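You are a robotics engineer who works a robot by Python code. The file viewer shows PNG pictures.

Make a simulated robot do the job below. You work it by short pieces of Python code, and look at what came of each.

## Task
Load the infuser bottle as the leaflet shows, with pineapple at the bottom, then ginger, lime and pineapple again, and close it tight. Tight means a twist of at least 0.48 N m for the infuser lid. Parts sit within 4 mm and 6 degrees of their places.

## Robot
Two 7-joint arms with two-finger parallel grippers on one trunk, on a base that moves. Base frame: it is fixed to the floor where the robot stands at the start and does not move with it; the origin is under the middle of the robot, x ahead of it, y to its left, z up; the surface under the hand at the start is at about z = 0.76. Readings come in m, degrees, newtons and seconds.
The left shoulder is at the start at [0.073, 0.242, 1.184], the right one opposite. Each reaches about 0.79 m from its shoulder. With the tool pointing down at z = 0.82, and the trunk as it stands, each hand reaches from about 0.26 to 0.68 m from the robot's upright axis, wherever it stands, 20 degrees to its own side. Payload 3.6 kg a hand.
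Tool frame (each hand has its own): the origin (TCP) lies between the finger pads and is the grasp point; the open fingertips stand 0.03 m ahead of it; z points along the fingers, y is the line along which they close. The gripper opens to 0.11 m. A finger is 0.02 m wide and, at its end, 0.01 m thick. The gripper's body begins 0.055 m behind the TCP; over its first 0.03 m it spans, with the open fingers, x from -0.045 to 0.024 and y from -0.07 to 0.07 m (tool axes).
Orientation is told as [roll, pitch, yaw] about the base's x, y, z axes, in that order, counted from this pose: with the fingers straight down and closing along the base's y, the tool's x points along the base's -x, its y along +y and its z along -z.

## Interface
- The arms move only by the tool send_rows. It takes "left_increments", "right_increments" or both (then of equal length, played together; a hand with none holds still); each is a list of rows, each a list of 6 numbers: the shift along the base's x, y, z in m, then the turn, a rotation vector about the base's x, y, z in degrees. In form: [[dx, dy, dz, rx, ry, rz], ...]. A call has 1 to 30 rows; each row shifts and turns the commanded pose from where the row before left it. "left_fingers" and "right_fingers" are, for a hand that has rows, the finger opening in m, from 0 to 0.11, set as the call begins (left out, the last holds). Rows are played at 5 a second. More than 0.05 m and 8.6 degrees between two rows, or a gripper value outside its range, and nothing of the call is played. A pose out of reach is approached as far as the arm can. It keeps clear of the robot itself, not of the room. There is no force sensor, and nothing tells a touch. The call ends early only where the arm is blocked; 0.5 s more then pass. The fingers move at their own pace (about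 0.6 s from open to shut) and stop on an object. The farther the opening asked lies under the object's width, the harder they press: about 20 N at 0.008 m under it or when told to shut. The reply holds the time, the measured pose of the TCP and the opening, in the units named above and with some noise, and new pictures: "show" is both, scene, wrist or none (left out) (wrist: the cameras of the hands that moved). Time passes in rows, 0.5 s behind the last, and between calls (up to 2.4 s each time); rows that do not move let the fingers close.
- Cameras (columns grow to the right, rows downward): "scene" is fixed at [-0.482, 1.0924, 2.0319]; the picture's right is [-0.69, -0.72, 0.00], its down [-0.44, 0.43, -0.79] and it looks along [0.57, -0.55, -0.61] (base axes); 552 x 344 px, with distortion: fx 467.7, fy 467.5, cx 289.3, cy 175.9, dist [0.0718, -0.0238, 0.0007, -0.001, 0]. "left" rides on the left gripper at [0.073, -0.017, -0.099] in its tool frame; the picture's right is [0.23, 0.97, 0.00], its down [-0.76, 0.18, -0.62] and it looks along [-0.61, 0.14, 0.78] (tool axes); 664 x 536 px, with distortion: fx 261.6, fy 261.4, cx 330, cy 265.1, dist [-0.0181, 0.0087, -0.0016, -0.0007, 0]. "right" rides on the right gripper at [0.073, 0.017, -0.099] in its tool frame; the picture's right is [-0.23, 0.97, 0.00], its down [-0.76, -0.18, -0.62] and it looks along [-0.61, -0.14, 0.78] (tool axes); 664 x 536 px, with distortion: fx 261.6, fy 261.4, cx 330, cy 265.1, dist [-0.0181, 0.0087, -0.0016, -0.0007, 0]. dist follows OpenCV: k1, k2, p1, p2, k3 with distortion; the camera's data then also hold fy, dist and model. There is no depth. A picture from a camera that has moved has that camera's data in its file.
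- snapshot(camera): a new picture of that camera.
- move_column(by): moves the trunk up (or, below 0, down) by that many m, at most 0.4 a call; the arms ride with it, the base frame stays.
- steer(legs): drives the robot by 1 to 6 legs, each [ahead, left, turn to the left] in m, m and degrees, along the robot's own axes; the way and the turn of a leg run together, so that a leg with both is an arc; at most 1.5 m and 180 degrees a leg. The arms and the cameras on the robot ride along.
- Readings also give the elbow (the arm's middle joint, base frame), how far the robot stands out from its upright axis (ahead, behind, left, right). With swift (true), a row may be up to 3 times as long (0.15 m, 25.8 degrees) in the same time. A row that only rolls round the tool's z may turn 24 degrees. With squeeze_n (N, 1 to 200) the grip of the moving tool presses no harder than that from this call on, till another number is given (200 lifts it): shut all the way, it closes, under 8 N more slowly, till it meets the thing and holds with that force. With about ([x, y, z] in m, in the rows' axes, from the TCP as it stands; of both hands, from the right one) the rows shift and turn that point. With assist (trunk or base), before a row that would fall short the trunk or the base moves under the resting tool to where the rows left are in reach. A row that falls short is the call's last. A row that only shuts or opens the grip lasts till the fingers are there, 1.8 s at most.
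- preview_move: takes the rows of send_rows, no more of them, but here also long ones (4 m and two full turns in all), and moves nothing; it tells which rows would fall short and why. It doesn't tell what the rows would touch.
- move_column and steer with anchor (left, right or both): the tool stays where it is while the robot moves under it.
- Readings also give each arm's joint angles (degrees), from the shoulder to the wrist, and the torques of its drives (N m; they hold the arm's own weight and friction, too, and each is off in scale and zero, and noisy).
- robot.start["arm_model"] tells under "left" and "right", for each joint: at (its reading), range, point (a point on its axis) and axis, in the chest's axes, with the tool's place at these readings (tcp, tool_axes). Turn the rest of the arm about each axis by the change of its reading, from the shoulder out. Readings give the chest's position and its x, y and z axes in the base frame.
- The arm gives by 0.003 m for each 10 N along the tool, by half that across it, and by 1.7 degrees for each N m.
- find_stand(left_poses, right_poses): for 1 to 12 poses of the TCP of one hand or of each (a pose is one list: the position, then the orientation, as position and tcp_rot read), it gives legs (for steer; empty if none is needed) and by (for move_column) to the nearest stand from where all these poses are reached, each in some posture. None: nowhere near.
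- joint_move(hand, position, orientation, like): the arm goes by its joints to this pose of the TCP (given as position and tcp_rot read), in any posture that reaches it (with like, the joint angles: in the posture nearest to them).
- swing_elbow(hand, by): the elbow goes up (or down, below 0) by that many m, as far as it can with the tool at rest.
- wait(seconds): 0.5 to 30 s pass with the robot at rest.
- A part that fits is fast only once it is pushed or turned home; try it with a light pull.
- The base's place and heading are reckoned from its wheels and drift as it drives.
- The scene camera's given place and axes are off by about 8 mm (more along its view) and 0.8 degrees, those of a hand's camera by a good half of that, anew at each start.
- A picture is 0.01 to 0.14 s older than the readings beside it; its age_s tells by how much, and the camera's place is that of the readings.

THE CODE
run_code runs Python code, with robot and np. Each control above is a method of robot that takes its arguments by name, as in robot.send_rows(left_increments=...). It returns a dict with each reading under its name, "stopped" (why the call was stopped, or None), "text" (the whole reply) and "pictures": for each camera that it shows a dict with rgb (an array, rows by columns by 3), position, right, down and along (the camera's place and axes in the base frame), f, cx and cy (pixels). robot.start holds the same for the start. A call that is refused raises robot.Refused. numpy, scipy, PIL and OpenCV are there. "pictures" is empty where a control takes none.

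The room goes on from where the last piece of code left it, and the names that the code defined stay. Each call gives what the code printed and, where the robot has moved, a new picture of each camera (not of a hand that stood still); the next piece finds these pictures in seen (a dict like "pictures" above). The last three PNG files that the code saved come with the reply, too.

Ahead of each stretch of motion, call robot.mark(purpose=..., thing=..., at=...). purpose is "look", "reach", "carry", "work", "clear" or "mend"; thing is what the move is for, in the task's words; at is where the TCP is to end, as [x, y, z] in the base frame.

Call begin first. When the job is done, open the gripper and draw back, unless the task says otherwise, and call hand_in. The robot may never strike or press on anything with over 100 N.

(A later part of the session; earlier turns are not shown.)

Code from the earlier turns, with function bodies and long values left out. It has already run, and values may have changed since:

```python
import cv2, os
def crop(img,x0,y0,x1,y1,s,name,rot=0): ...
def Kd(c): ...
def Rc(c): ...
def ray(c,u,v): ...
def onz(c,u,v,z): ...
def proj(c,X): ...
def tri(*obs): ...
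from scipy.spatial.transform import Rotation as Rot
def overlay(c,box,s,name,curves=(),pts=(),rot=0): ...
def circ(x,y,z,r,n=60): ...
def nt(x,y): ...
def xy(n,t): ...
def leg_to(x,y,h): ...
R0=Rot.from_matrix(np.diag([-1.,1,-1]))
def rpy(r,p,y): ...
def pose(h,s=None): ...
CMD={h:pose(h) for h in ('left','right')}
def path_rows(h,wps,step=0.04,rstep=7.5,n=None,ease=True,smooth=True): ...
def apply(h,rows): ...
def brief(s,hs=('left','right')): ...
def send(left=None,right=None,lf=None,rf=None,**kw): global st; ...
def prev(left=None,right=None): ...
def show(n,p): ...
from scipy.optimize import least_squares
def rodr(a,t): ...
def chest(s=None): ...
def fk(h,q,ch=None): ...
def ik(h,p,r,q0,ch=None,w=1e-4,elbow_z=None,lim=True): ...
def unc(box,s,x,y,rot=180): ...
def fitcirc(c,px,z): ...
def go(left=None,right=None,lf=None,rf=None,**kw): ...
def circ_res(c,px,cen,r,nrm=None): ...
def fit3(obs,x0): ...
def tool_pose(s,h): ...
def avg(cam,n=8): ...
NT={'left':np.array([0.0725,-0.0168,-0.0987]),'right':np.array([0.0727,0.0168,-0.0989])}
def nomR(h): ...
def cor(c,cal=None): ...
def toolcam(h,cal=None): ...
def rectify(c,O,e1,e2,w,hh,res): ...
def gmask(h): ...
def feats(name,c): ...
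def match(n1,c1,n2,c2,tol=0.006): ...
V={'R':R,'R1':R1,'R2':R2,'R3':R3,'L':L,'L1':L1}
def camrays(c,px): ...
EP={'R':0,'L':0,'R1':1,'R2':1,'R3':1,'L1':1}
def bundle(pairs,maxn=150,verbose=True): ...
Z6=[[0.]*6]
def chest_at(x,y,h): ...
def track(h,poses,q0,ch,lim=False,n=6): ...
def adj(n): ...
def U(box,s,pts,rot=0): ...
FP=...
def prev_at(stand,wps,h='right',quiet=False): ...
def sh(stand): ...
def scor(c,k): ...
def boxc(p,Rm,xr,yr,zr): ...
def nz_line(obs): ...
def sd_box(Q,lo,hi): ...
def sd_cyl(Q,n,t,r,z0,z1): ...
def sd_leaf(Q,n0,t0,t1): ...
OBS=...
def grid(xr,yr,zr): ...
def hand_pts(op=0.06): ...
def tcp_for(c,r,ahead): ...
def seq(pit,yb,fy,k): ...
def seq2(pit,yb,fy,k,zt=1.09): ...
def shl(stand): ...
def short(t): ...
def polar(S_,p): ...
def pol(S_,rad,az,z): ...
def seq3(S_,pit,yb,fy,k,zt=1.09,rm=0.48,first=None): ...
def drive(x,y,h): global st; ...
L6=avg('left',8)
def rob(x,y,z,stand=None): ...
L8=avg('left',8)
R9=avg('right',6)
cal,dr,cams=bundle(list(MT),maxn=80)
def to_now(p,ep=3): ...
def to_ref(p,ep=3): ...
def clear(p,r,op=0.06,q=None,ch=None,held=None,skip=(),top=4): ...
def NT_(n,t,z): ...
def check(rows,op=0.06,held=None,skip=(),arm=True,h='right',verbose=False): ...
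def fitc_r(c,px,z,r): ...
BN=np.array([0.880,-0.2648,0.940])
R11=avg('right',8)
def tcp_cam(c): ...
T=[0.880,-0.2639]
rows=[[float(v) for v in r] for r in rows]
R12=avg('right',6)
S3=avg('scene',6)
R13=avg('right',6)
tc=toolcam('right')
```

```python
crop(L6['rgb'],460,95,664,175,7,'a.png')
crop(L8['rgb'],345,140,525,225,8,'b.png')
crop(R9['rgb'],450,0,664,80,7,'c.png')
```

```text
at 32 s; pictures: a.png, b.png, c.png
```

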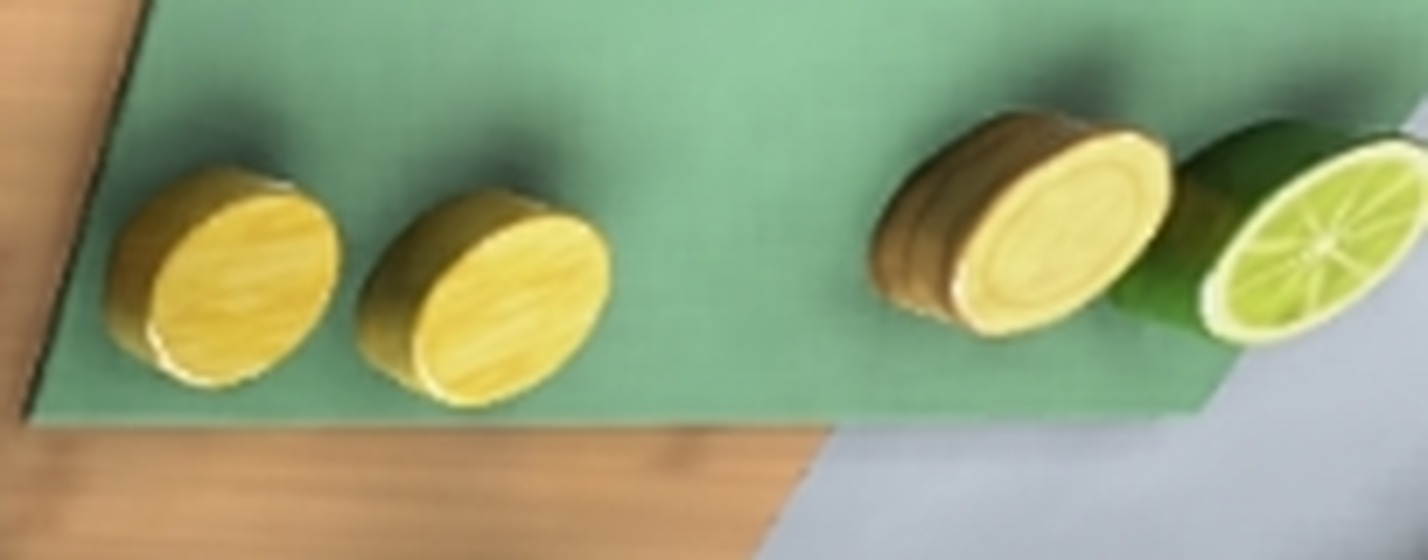

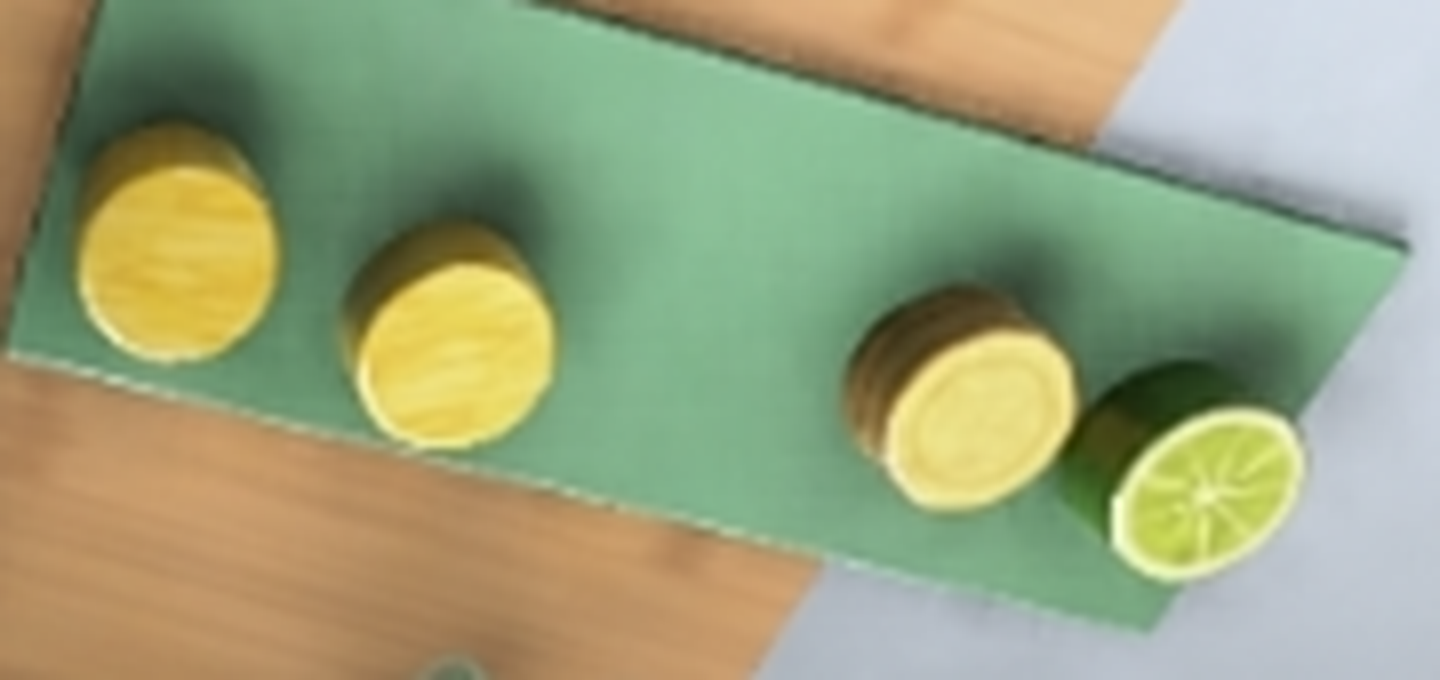

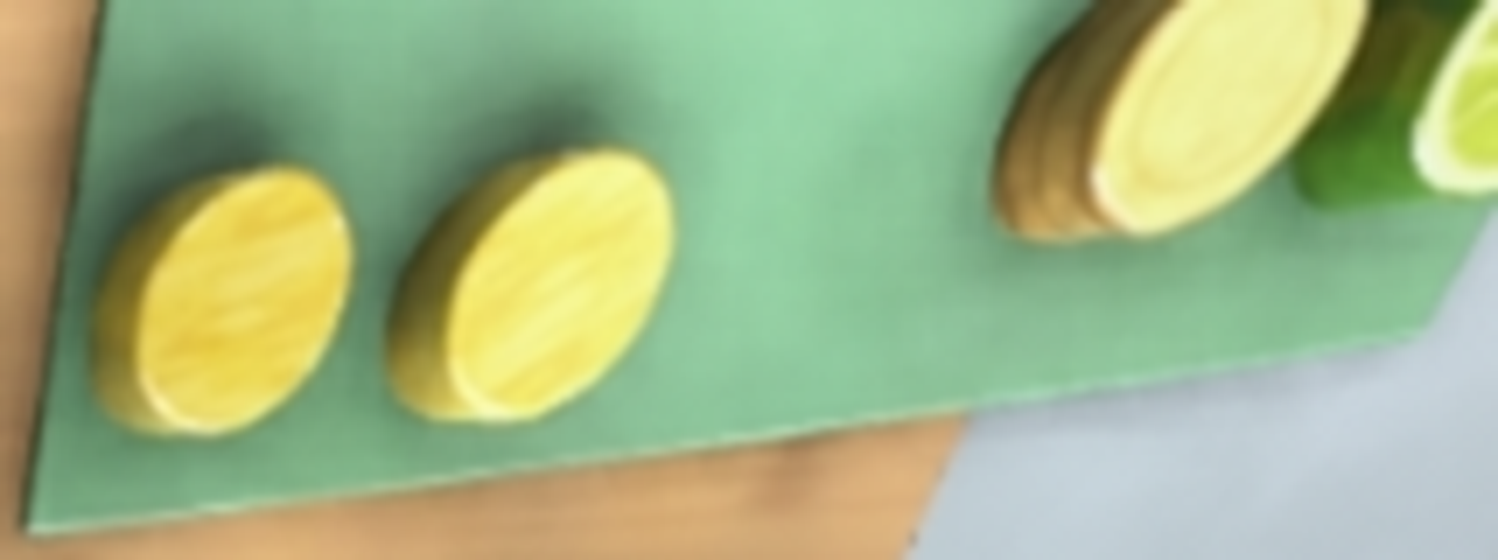

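```python
B6=(460,95,664,175);B8=(345,140,525,225);B9=(450,0,664,80)
A6,A8,A9=adj('L6'),adj('L8'),adj('R9')
T6={'p1':[(147,320),(175,245),(240,197),(300,197),(338,255),(315,325),(260,372),(205,386),(165,365)],
    'p2':[(413,355),(440,285),(500,228),(560,212),(608,262),(590,330),(530,388),(465,406),(428,390)],
    'gin':[(952,285),(985,215),(1060,150),(1125,130),(1170,175),(1140,250),(1070,310),(1000,335),(965,318)],
    'lime':[(1203,305),(1235,235),(1310,168),(1390,140),(1400,255),(1330,318),(1255,342),(1218,332)]}
T8={'p1':[(78,270),(110,200),(185,166),(245,190),(277,260),(245,335),(170,362),(105,335)],
    'p2':[(357,375),(390,298),(470,262),(525,283),(553,345),(525,415),(440,449),(380,425)],
    'gin':[(886,450),(920,375),(1005,330),(1055,345),(1077,405),(1040,470),(955,511),(905,495)],
    'lime':[(1113,520),(1150,450),(1240,407),(1285,420),(1304,465),(1260,540),(1175,581),(1130,565)]}
T9={'p1':[(137,360),(165,255),(230,182),(285,166),(335,205),(353,260),(320,355),(260,418),(205,434),(160,415)],
    'p2':[(447,345),(470,255),(540,170),(605,148),(655,175),(673,230),(640,320),(570,395),(510,421),(465,400)]}
FT={}
for k in T8:
    obs=[(A6,U(B6,7,T6[k])),(A8,U(B8,8,T8[k]))]+([(A9,U(B9,7,T9[k]))] if k in T9 else [])
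    x,e=fit3(obs,[*FP[k],0.782,0.019]);FT[k]=x;print(k,x,round(e,2))
BO6={'p1':[(105,310),(130,235),(180,185),(230,166)],'gin':[(868,265),(895,195),(950,140),(1020,110)]}
for k in BO6:
    x=FT[k]; s=least_squares(lambda z:circ_res(A6,U(B6,7,BO6[k]),[x[0],x[1],z[0]],x[3]),[0.76],diff_step=1e-4,x_scale=1e-3);print(k,'bottom z',s.x,s.fun)
print('mat corner',tri((A6,*unc(B6,7,25,422,0)),(A8,*unc(B8,8,3,355,0)),(A9,*unc(B9,7,27,532,0))))
```

```text
p1 [0.4221 0.3373 0.7905 0.0186] 0.33
p2 [0.4114 0.3935 0.791  0.0186] 0.25
gin [0.3719 0.4929 0.7894 0.0182] 0.29
lime [0.3609 0.5442 0.79   0.0182] 0.25
p1 bottom z [0.7693] [ 0.0832 -0.4601  0.0679  0.952 ]
gin bottom z [0.7658] [-0.3129 -0.1472  0.2795  0.8652]
mat corner (array([0.4603, 0.3229, 0.7633]), [0.0006920903528389489, 0.0007651974561607066, 0.0005954724991358222])
at 32 s; pictures: none, as the robot has not moved
```

```python
for k in FT:
    FP[k]=FT[k][:2]; OBS[k]=(lambda c: (lambda Q:sd_cyl(Q,c[0],c[1],0.0185,0.76,0.79)))(nt(*FP[k]))
OBS['bottle']=lambda Q:np.minimum(sd_cyl(Q,*nt(*to_ref(BN)[:2]),0.037,0.76,0.925),sd_cyl(Q,*nt(*to_ref(BN)[:2]),0.025,0.76,0.957))
def fr_pose(k,pit,yaw,d=0.012):
    r=rpy(0,pit,yaw); c=to_now(FT[k][:3]); return tcp_for([c[0],c[1],0.790-d],r,0.03),r
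for yaw in (35,45,55,65):
    for pit in (-20,-28):
        p,r=fr_pose('p1',pit,yaw); print(yaw,pit,[clear(p+[0,0,dz],r,0.054,skip=('p1',),top=1) for dz in (0,0.04,0.1)])
pf,rf=fr_pose('p1',-25,52)
p0=CMD['right'][0]
W_=[([p0[0],p0[1],1.025],rpy(0,0,-66)),(NT_(0.785,-0.33,1.07),rpy(0,-8,-52)),(NT_(0.725,-0.10,1.085),rpy(0,-18,-15)),(NT_(0.61,0.11,1.08),rpy(0,-24,25)),(NT_(0.49,0.21,1.02),rpy(0,-25,46)),(pf+[-0.004,-0.004,0.075],rf)]
rows=path_rows('right',W_,step=0.046,rstep=8.2);print(len(rows))
check(rows,0.058,verbose=False)
prev(right=rows+[[0.004,0.004,-0.075,0,0,0]])
```

```text
35 -20 [[(0.002, 'fing', 'p2')], [(0.03, 'fing', 'p2')], [(0.042, 'fing', 'grater')]]
35 -28 [[(0.002, 'fing', 'p2')], [(0.029, 'fing', 'p2')], [(0.042, 'fing', 'grater')]]
45 -20 [[(0.006, 'fing', 'p2')], [(0.026, 'body', 'grater')], [(0.037, 'body', 'grater')]]
45 -28 [[(0.007, 'fing', 'p2')], [(0.033, 'fing', 'p2')], [(0.037, 'fing', 'grater')]]
55 -20 [[(0.012, 'fing', 'p2')], [(0.019, 'body', 'grater')], [(0.034, 'fing', 'grater')]]
55 -28 [[(0.012, 'fing', 'p2')], [(0.029, 'body', 'grater')], [(0.034, 'fing', 'grater')]]
65 -20 [[(0.016, 'body', 'grater')], [(0.014, 'body', 'grater')], [(0.031, 'fing', 'grater')]]
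65 -28 [[(0.019, 'fing', 'grater')], [(0.021, 'body', 'grater')], [(0.033, 'fing', 'grater')]]
26
clearances [(0.005, ('fing', 'bottle'), 0), (0.014, ('fing', 'grater'), 20), (0.038, ('body', 'grater'), 23), (0.048, ('body', 'sill'), 0), (0.054, ('fing', 'grleaf'), 11), (0.059, ('fing', 'sill'), 2)] q end [  89.   13. -108.  119. -164.  102. -102.]
every row is in reach
at 32 s; pictures: scene
```

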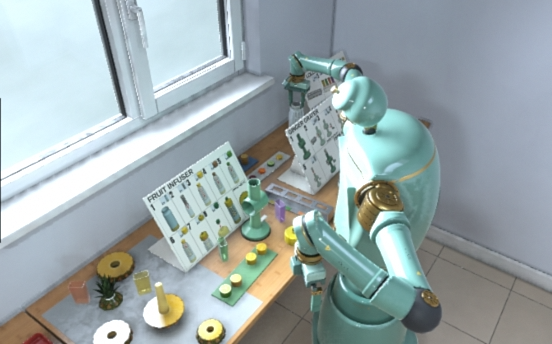

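```python
robot.mark(purpose='clear',thing='infuser basket',at=[0.88,-0.264,1.03])
go(right=Z6+path_rows('right',[([0.880,-0.264,1.028],rpy(0,0,-66))],n=2),rf=0.058)
R14=avg('right',8);print(tcp_cam(R14))
b14=(260,110,390,260)
overlay(cor(R14),b14,8,'a.png',[circ(BN[0],BN[1],0.9565,0.0247),circ(BN[0],BN[1],0.943,0.0312),circ(BN[0],BN[1],0.76,0.037)],rot=180)
```

```text
every row is in reach
t 33.1 stopped: None
right [0.882, -0.263, 1.0279] [0.2, -0.1, -66.2] open 0.0581 | cmd [ 0.88  -0.264  1.028] [  0.   0. -66.]
   q [70.6, 98.3, -62.0, 59.7, -123.8, 112.5, -140.7] tau [4.76, 8.2, 5.81, 0.29, 0.18, -0.08, -0.14] elbow [0.5955, -0.284, 1.2068]
(array([ 0.8811, -0.2626,  1.0274]), array([  0.0575,  -0.0351, -66.209 ]))
at 33 s; pictures: scene, right, a.png
```

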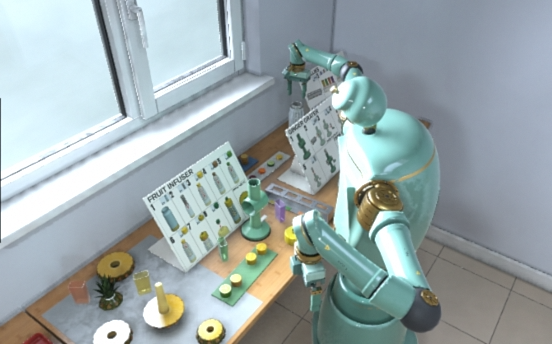

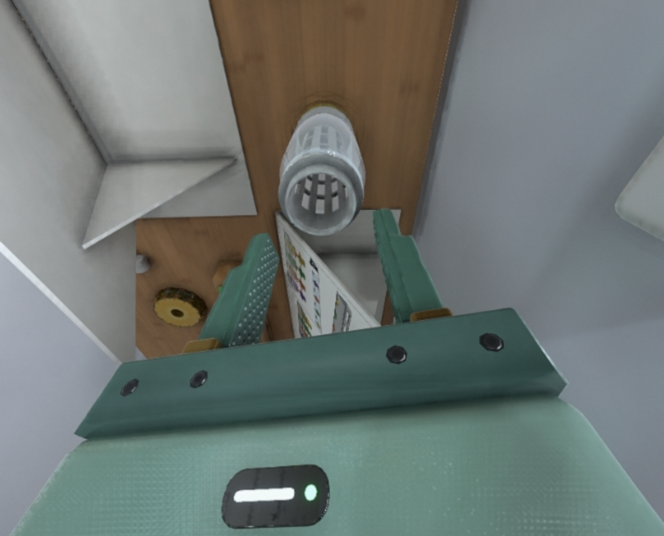

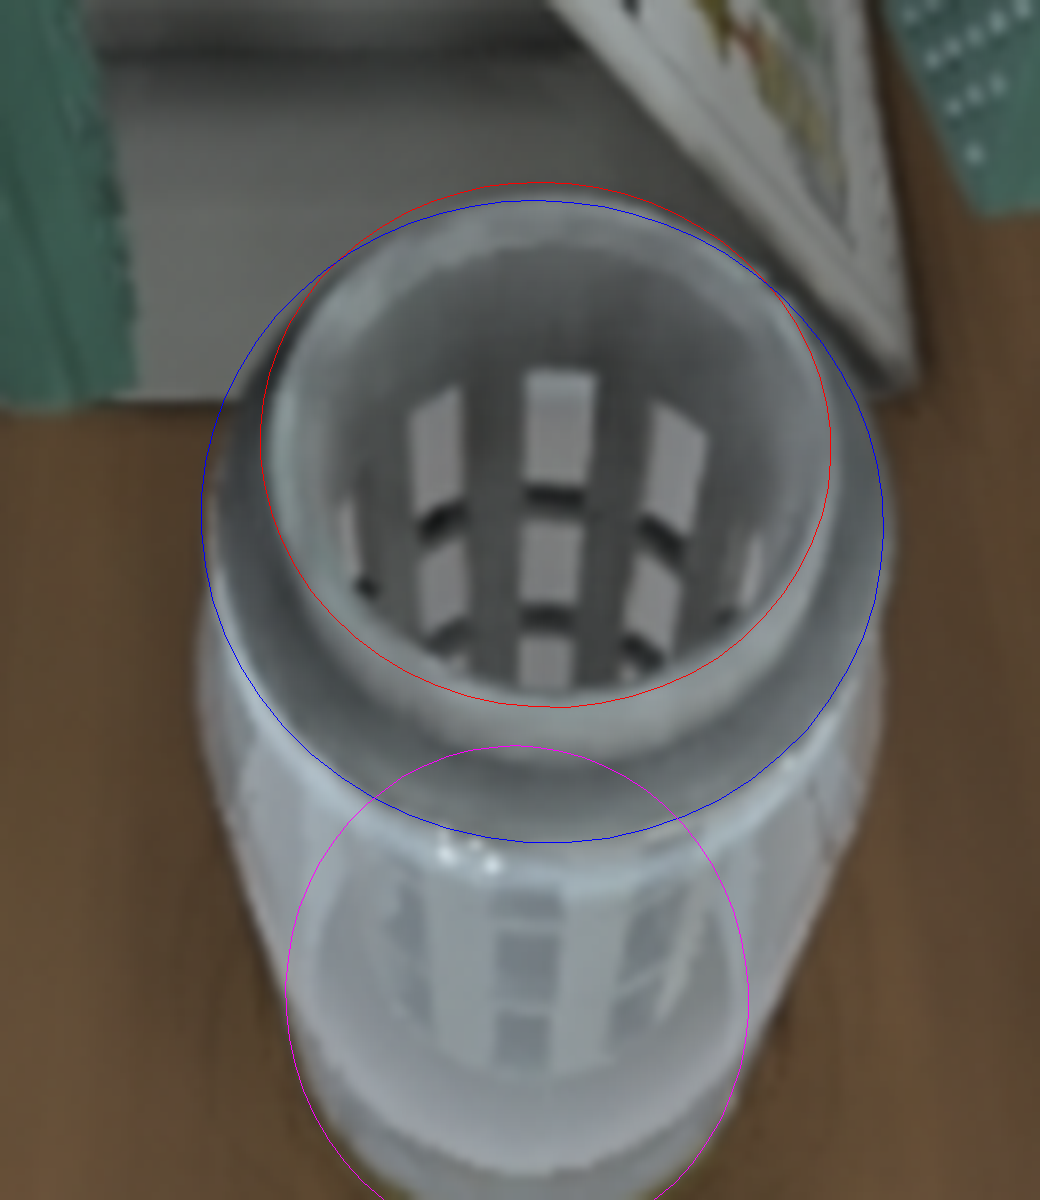

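```python
V['R14']=R14;EP['R14']=3
def to_fruit(k,pit,yaw,last):
    pf,rf=fr_pose(k,pit,yaw)
    W_=[(NT_(0.785,-0.33,1.07),rpy(0,min(-8,CMD['right'][1].as_euler('xyz',degrees=True)[1]),min(-30,CMD['right'][1].as_euler('xyz',degrees=True)[2]+14) if pit!=0 and CMD['right'][1].as_euler('xyz',degrees=True)[2]<-45 else -20)),
        (NT_(0.725,-0.10,1.085),rpy(0,-20,-10)),(NT_(0.60,0.10,1.088),rpy(0,-24,28))]+last+[(pf+[-0.004,-0.004,0.065],rf)]
    return pf,rf,path_rows('right',W_,step=0.046,rstep=8.2)
pf,rf,rows=to_fruit('p1',-26,60,[(NT_(0.475,0.205,1.03),rpy(0,-26,50))]);print(len(rows))
check(rows,0.058)
robot.mark(purpose='reach',thing='pineapple piece',at=[float(v) for v in pf])
go(right=rows,rf=0.056)
R15=avg('right',8);print(tcp_cam(R15))
def fruit_overlay(c,ks,name='a.png',box=(230,90,430,290),s=5.5):
    overlay(cor(c),box,s,name,[circ(*to_now(FT[k][:3])[:2],0.790,0.0183) for k in ks],rot=180)
fruit_overlay(R15,['p1','p2'])
```

```text
24
clearances [(0.032, ('fing', 'grater'), 18), (0.037, ('body', 'grater'), 21), (0.046, ('fing', 'bottle'), 0), (0.049, ('body', 'sill'), 0), (0.05, ('fing', 'p1'), 23), (0.056, ('fing', 'grleaf'), 9)] q end [  91.   14. -112.  120. -164.   94. -103.]
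every row is in reach
t 38.4 stopped: None
right [0.4099, 0.3285, 0.8698] [-0.2, -26.2, 60.1] open 0.0559 | cmd [0.4088 0.3264 0.87  ] [ -0. -26.  60.]
   q [96.7, 11.1, -117.7, 119.9, -159.1, 87.9, -96.4] tau [13.47, 0.47, 5.96, 2.26, -0.24, -0.2, -0.08] elbow [0.6041, 0.1423, 1.161]
(array([0.4109, 0.3274, 0.8701]), array([ -0.1322, -26.1166,  60.0804]))
at 38 s; pictures: scene, right, a.png
```

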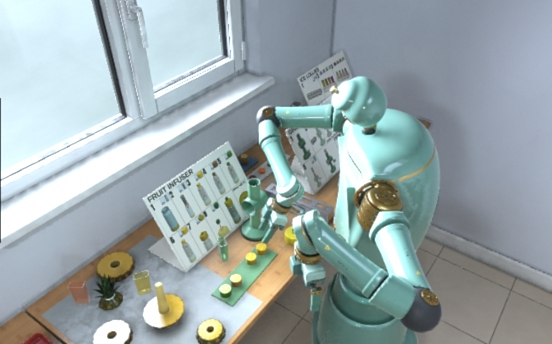

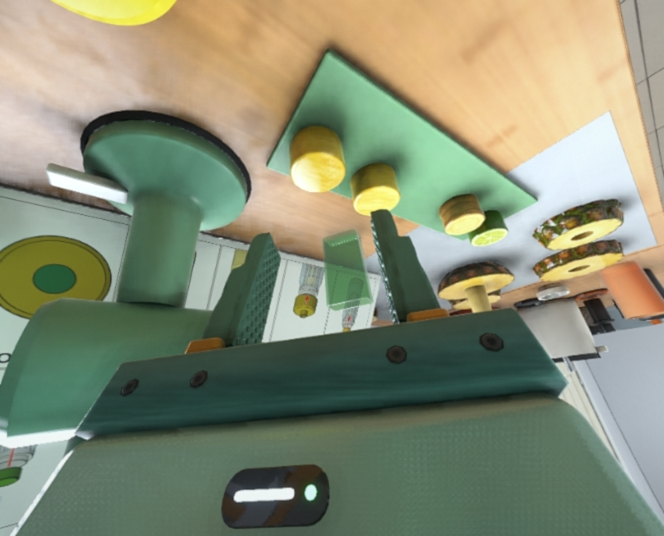

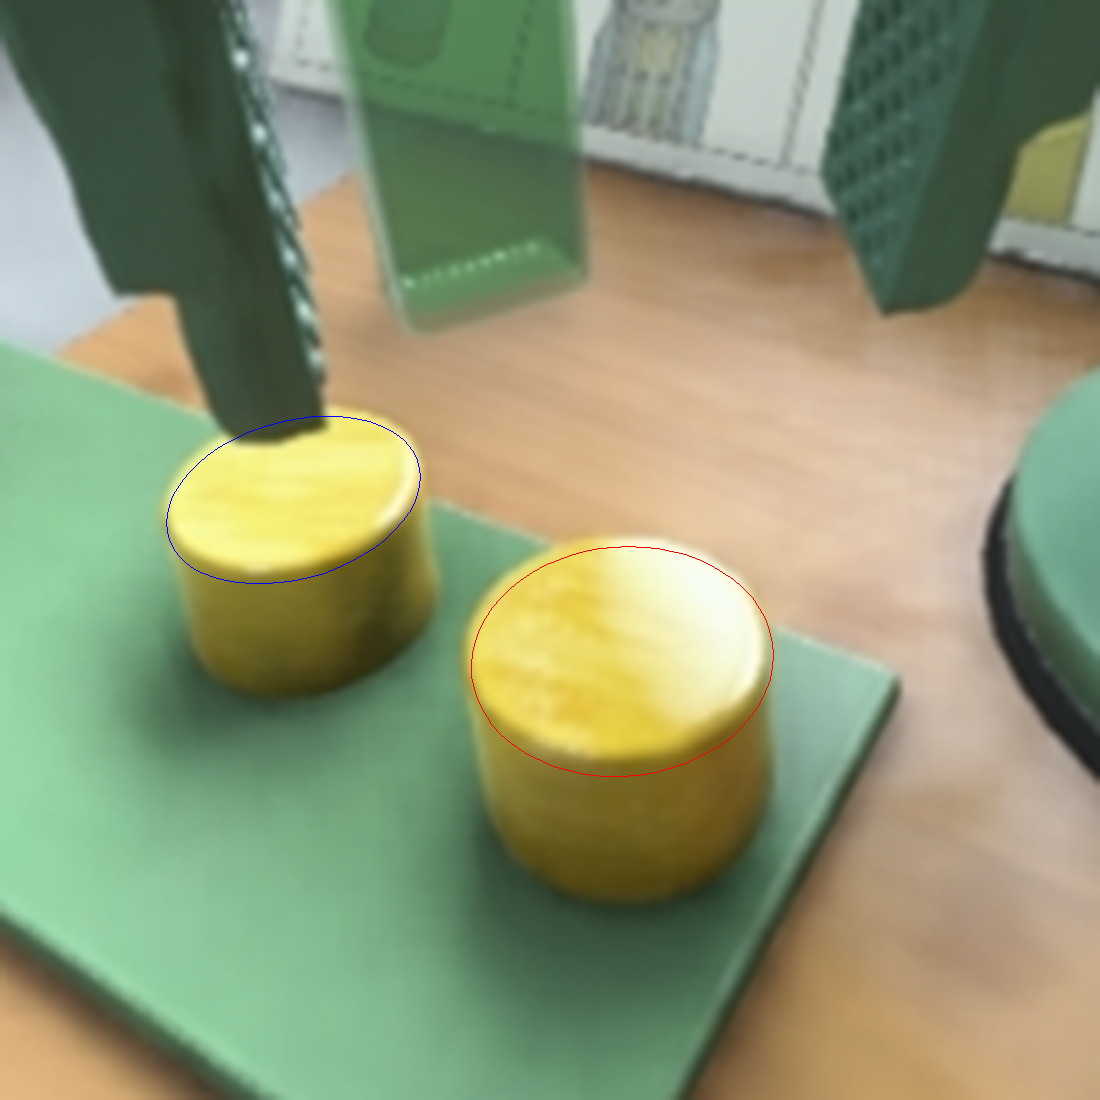

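```python
CMD['right']=(CMD['right'][0]+[0.0016,0.0014,0.0],CMD['right'][1])
bF=(230,90,430,290); c=cor(R15)
tp=U(bF,5.5,[(465,665),(490,590),(560,545),(630,534),(710,555),(765,610),(775,655),(740,725),(620,768),(510,735)],180)
bt=U(bF,5.5,[(490,815),(545,880),(630,906),(715,878),(770,800)],180)
for z in (0.788,0.790,0.792,0.794): print(z,fitcirc(c,tp,z))
for z in (0.762,0.764,0.766): print(z,fitcirc(c,bt,z))
print(to_now(FT['p1'][:3]))
x,e=fit3([(c,tp)]+[(dict(A,position=to_now(A['position']),**{k:Rot.from_rotvec([0,0,-dr[3][2]]).apply(A[k]) for k in ('right','down','along')}),pp) for A,pp in ((A8,U(B8,8,T8['p1'])),(A9,U(B9,7,T9['p1'])))],[0.42,0.34,0.79,0.018]);print(x,e)
```

```text
0.788 (array([0.4216, 0.3448, 0.0192]), np.float64(0.0004317893591394735))
0.79 (array([0.4203, 0.3432, 0.019 ]), np.float64(0.00042534626404975087))
0.792 (array([0.4191, 0.3417, 0.0187]), np.float64(0.00041890316898546276))
0.794 (array([0.4178, 0.3402, 0.0184]), np.float64(0.00041246007391213327))
0.762 (array([0.4225, 0.3466, 0.0189]), np.float64(0.0003147862473248837))
0.764 (array([0.4215, 0.3453, 0.0187]), np.float64(0.0003108521973498833))
0.766 (array([0.4204, 0.344 , 0.0185]), np.float64(0.0003069181473697412))
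[0.4194 0.3418 0.7905]
[0.4194 0.3418 0.7917 0.0186] 0.3517543316087691
at 38 s; pictures: none, as the robot has not moved
```

```python
pf=tcp_for([0.420,0.343,0.7795],rf,0.03)
go(right=path_rows('right',[(pf,rf)],step=0.03))
send(right=Z6,rf=0.0,squeeze_n=10)
R16=avg('right',6);print(tcp_cam(R16))
crop(R16['rgb'],250,140,410,300,6.5,'a.png',180)
```

```text
every row is in reach
t 39.6 stopped: None
right [0.4136, 0.3331, 0.806] [0.0, -26.2, 60.0] open 0.0559 | cmd [0.4134 0.3316 0.8065] [  0. -26.  60.]
   q [90.1, 8.8, -123.4, 112.0, -164.3, 81.8, -92.7] tau [14.25, 0.01, 5.61, 2.66, -0.1, -0.16, -0.13] elbow [0.5974, 0.1429, 1.121]
t 41.0 stopped: None
right [0.4133, 0.3333, 0.8063] [-0.1, -26.2, 60.0] open 0.0351 | cmd [0.4134 0.3316 0.8065] [  0. -26.  60.]
   q [90.1, 8.7, -123.4, 111.9, -164.2, 81.9, -92.8] tau [14.35, -1.12, 5.12, 1.98, -0.09, -0.18, -0.14] elbow [0.5935, 0.1478, 1.1205]
(array([0.4144, 0.3317, 0.8046]), array([ -0.156 , -26.0829,  59.9507]))
at 41 s; pictures: scene, right, a.png
```

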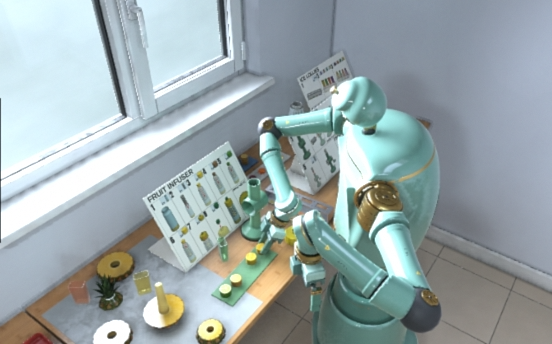

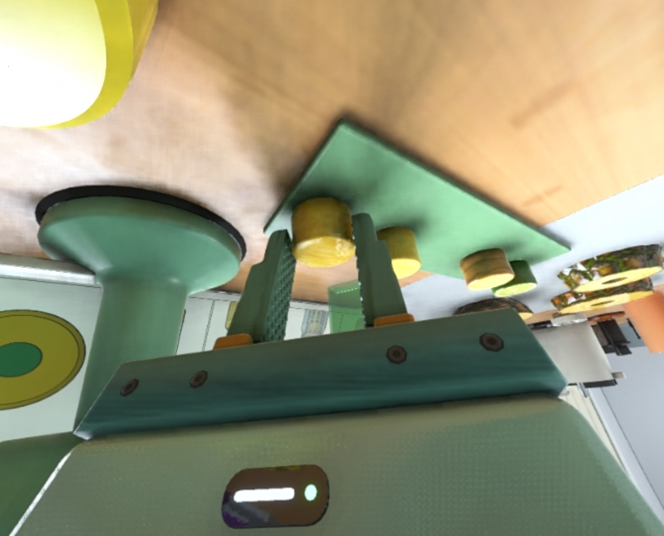

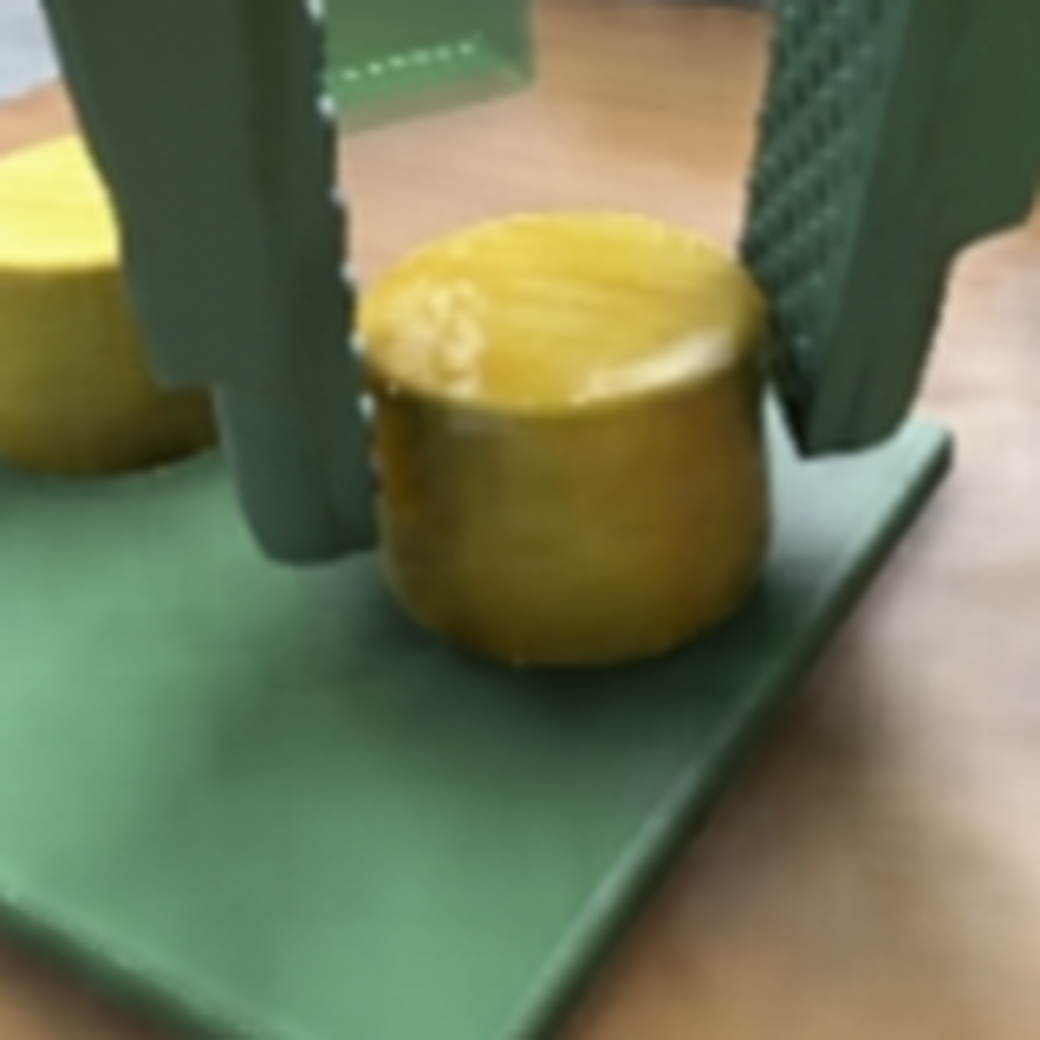

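```python
V['R16']=R16;EP['R16']=3;V['R15']=R15;EP['R15']=3
CN=np.array([0.8796,-0.2643])
HF=([[0,0,0.033]],0.022)
def to_bottle(first,pit,yb=-36):
    p0,r0=CMD['right']; rb=rpy(0,pit,yb); pb=tcp_for([*CN,0.984],rb,0.03)
    W_=[(p0+[-0.002,-0.002,0.06],r0)]+first+[(NT_(0.60,0.10,1.09),rpy(0,pit,28)),(NT_(0.725,-0.10,1.09),rpy(0,pit,-5)),(NT_(0.785,-0.33,1.07),rpy(0,pit,-28)),(pb+[0,0,0.02],rb),(pb,rb)]
    return pb,rb,path_rows('right',W_,step=0.046,rstep=8.2)
pb,rb,rows=to_bottle([(NT_(0.475,0.205,1.03),rpy(0,-26,50))],-26);print(len(rows))
check(rows,0.037,HF,skip=('p1',))
robot.mark(purpose='carry',thing='pineapple piece',at=[float(v) for v in pb-[0,0,0.02]])
go(right=rows)
OBS.pop('p1')
R17=avg('right',8);print(tcp_cam(R17))
bG=(250,140,410,300)
def mouth_overlay(c,name='a.png'):
    overlay(cor(c),bG,6.5,name,[circ(*CN,0.9565,0.0247),circ(*CN,0.943,0.0312)],rot=180)
mouth_overlay(R17)
```

```text
26
clearances [(0.002, ('held', 'bottle'), 25), (0.006, ('held', 'table'), 0), (0.015, ('held', 'p2'), 0), (0.016, ('fing', 'p2'), 0), (0.02, ('held', 'grater'), 7), (0.021, ('body', 'grater'), 0)] q end [ 134.  113. -110.   93. -162.  112. -154.]
every row is in reach
t 46.7 stopped: None
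right [0.8695, -0.2531, 1.0125] [0.2, -26.0, -36.0] open 0.0347 | cmd [ 0.869  -0.2566  1.011 ] [ -0. -26. -36.]
   q [97.8, 110.2, -90.4, 93.5, -142.5, 94.5, -139.1] tau [2.94, 0.71, 7.04, 0.95, -0.21, -0.32, -0.13] elbow [0.5389, -0.3271, 1.1872]
(array([ 0.8682, -0.2549,  1.0094]), array([  0.309 , -25.9151, -36.1226]))
at 47 s; pictures: scene, right, a.png
```

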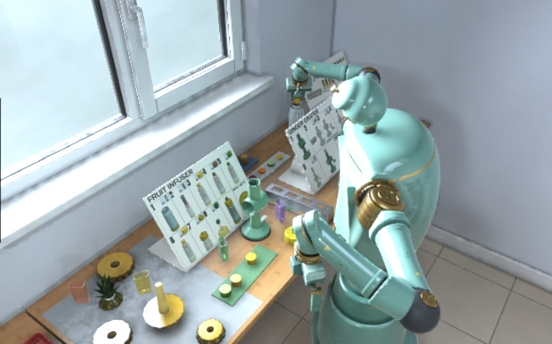

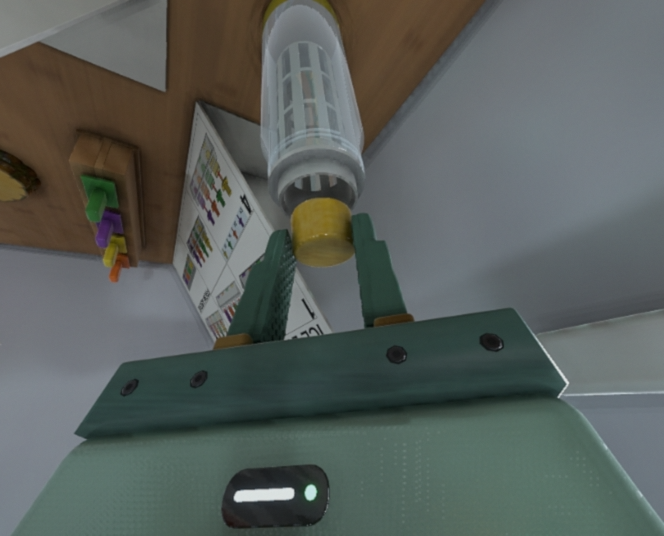

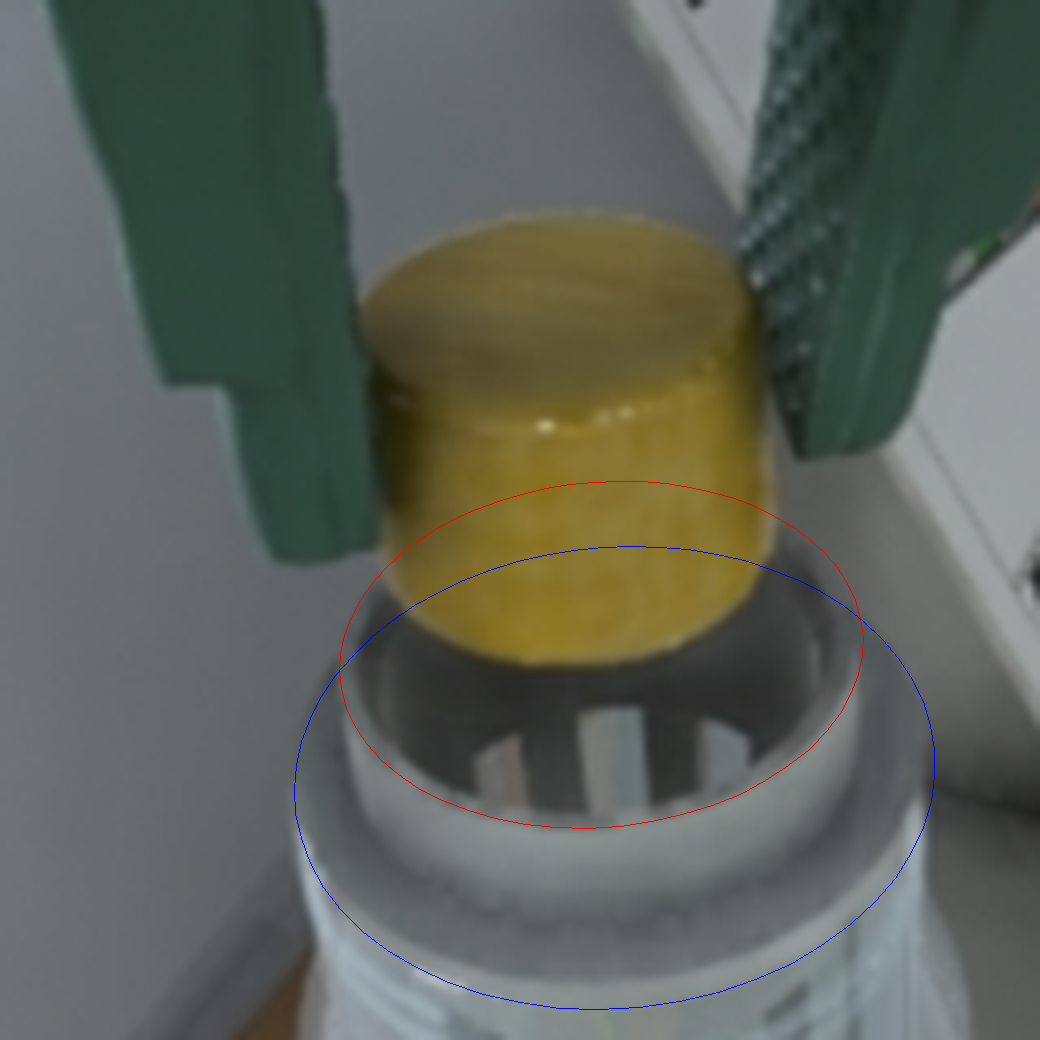

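```python
def fit_r(c,px,r,x0):
    s=least_squares(lambda a:circ_res(c,px,a,r),x0,x_scale=1e-3,diff_step=1e-4); return s.x,round(float(np.sqrt(np.mean(s.fun**2))),2)
def fit_disc(c,tp,bt,r,hgt,x0):
    s=least_squares(lambda a:np.r_[circ_res(c,tp,a,r),circ_res(c,bt,a-[0,0,hgt],r)],x0,x_scale=1e-3,diff_step=1e-4); return s.x,round(float(np.sqrt(np.mean(s.fun**2))),2)
c=cor(R17)
ft=U(bG,6.5,[(358,315),(400,265),(480,226),(580,210),(680,224),(745,265),(760,300)],180)
fb=U(bG,6.5,[(385,560),(440,635),(560,668),(670,648),(750,590),(773,510)],180)
co=U(bG,6.5,[(341,690),(365,750),(450,805),(570,826),(700,805),(810,740),(860,650),(850,590)],180)
print('fruit',fit_disc(c,ft,fb,0.0186,0.0245,[*CN,0.995]))
print('collar',fit_r(c,co,0.0247,[*CN,0.9565]),fitcirc(c,co,0.9565),fitcirc(c,co,0.955))
p,e=tcp_cam(R17);print('tip centre',p+(rpy(*e)*R0).apply([0,0,0.03]))
```

```text
fruit (array([ 0.8833, -0.2669,  0.9894]), 0.57)
collar (array([ 0.8797, -0.264 ,  0.957 ]), 0.29) (array([ 0.8801, -0.2644,  0.0248]), np.float64(0.0003147950635883183)) (array([ 0.8814, -0.2657,  0.0252]), np.float64(0.00031927596476240966))
tip centre [ 0.8789 -0.2625  0.9825]
at 47 s; pictures: none, as the robot has not moved
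```

```python
go(right=[[0.001,-0.0013,-0.009,0,0,0],[0,0,-0.009,0,0,0]])
R18=avg('right',8);print(tcp_cam(R18))
mouth_overlay(R18)
```

```text
every row is in reach
t 47.4 stopped: None
right [0.8711, -0.2559, 0.9923] [0.2, -26.0, -36.0] open 0.0347 | cmd [ 0.87   -0.2579  0.993 ] [ -0. -26. -36.]
   q [97.8, 109.9, -93.8, 93.0, -141.2, 90.3, -136.2] tau [3.24, 0.5, 7.15, 0.87, -0.18, -0.38, -0.04] elbow [0.5393, -0.3274, 1.1863]
(array([ 0.8696, -0.2565,  0.992 ]), array([  0.0515, -25.9772, -35.9409]))
at 47 s; pictures: scene, right, a.png
```

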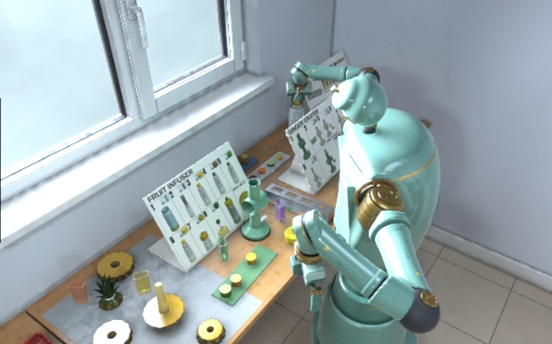

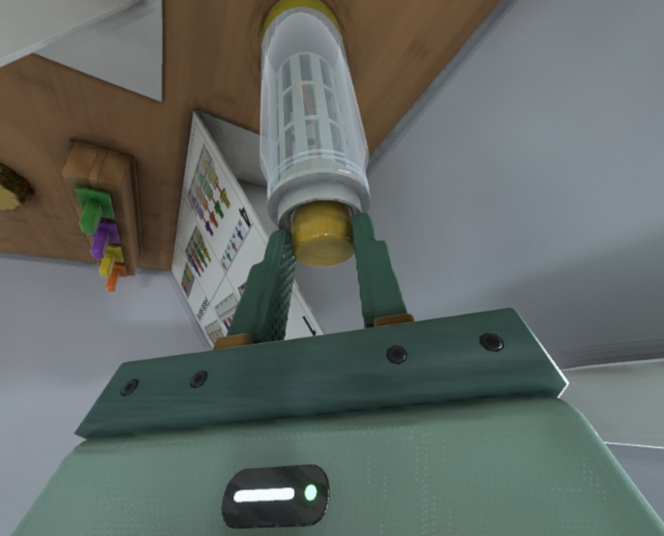

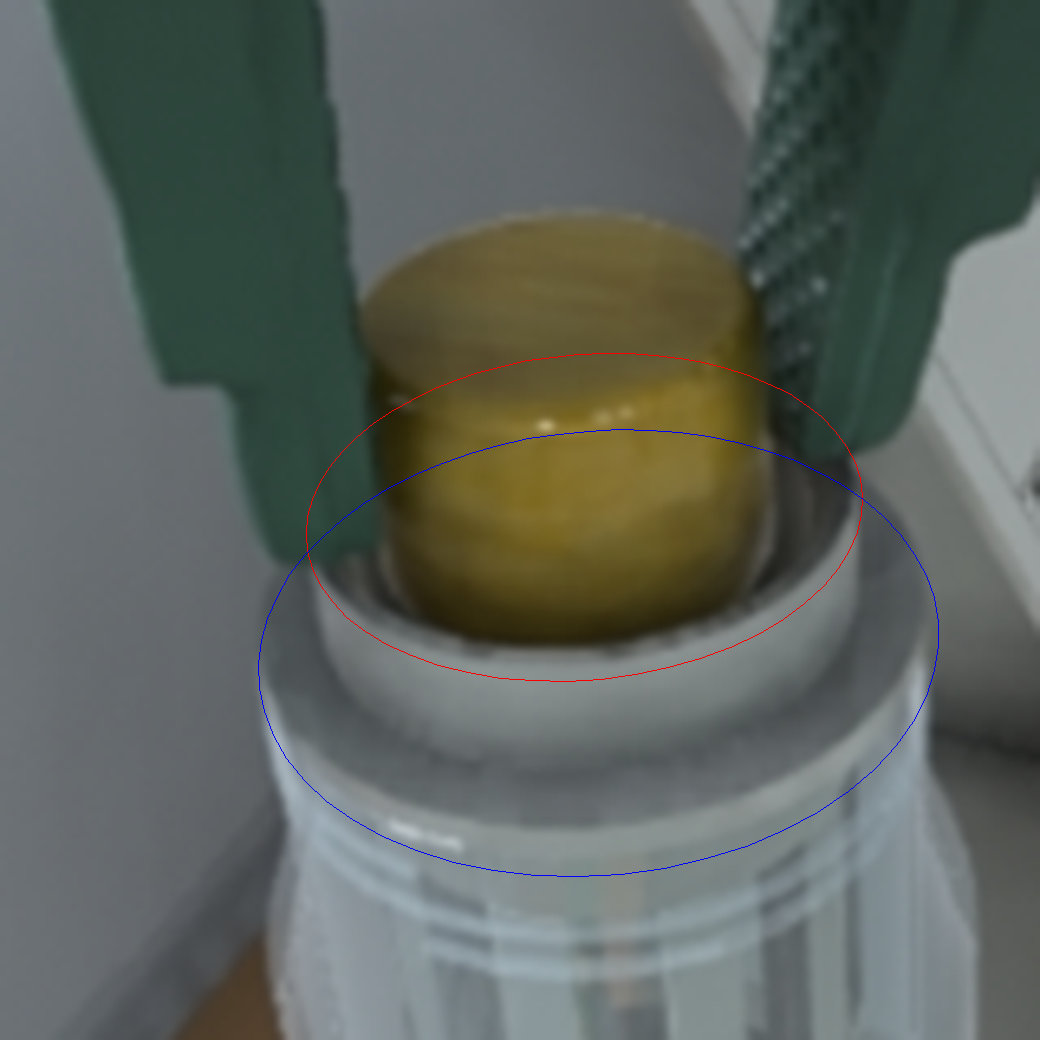

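```python
robot.mark(purpose='clear',thing='pineapple piece',at=[float(v) for v in CMD['right'][0]+[0,0,0.03]])
send(right=Z6,rf=0.056)
R19=avg('right',8);print(tcp_cam(R19))
crop(R19['rgb'],240,0,400,260,4.5,'a.png',180)
S4=avg('scene',6);crop(S4['rgb'],275,80,325,150,12,'b.png')
```

```text
t 48.0 stopped: None
right [0.8711, -0.256, 0.9923] [0.2, -26.0, -36.0] open 0.056 | cmd [ 0.87   -0.2579  0.993 ] [ -0. -26. -36.]
   q [97.7, 110.0, -93.8, 93.0, -141.2, 90.3, -136.2] tau [3.46, 0.11, 7.02, 0.65, -0.18, -0.38, -0.12] elbow [0.5393, -0.3274, 1.1863]
(array([ 0.8696, -0.2566,  0.992 ]), array([  0.0287, -25.9678, -35.9284]))
at 48 s; pictures: scene, right, a.png, b.png
```

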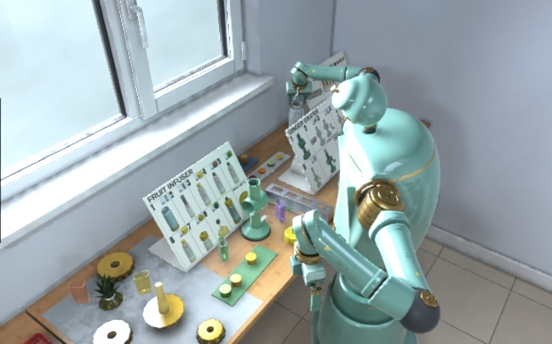

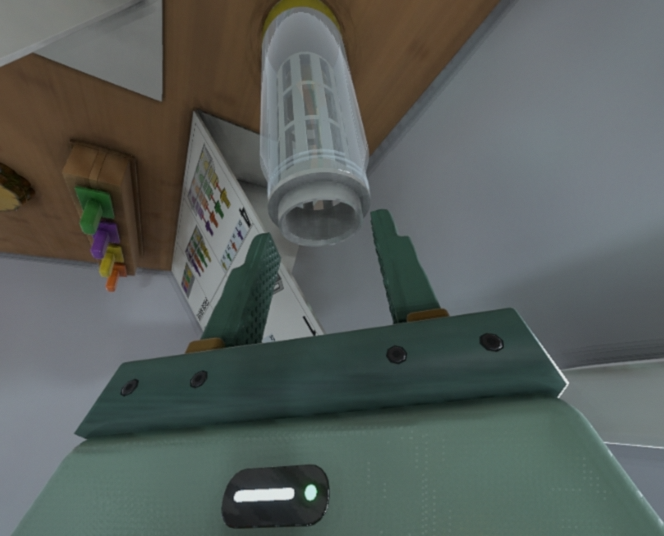

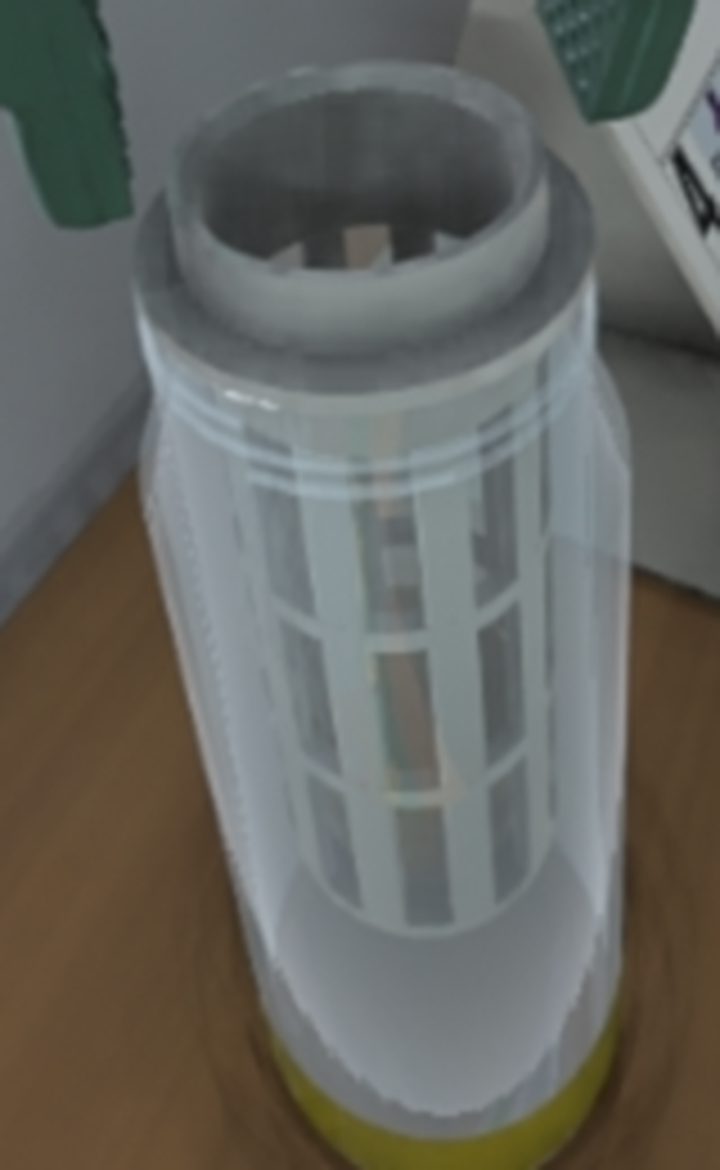

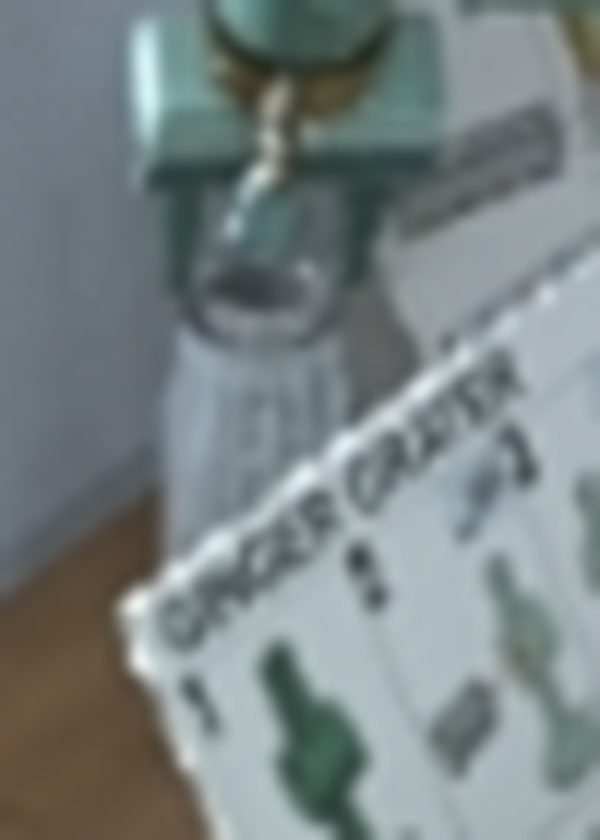

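```python
def diffview(a,b,name='a.png',gain=10,zs=(0.823,0.848,0.873,0.898,0.923)):
    d=(b['rgb'].astype(float)-a['rgb'].astype(float)); d=cv2.GaussianBlur(d,(0,0),0.7)
    c=dict(cor(b)); c['rgb']=np.clip(128+gain*d,0,255).astype(np.uint8)
    overlay(c,(240,0,400,260),4.5,name,[circ(*CN,z,0.0185) for z in zs],rot=180)
diffview(R18,R19,zs=(0.823,0.848))
def satview(c,name='b.png',zs=()):
    lab=cv2.cvtColor(c['rgb'],cv2.COLOR_RGB2LAB).astype(float); lab[...,1:]=128+(lab[...,1:]-128)*5; lab[...,0]=(lab[...,0]-120)*2+140
    d=dict(cor(c)); d['rgb']=cv2.cvtColor(np.clip(lab,0,255).astype(np.uint8),cv2.COLOR_LAB2RGB)
    overlay(d,(240,0,400,260),4.5,name,[circ(*CN,z,0.0185) for z in zs],rot=180)
satview(R19)
```

```text
at 48 s; pictures: a.png, b.png
```

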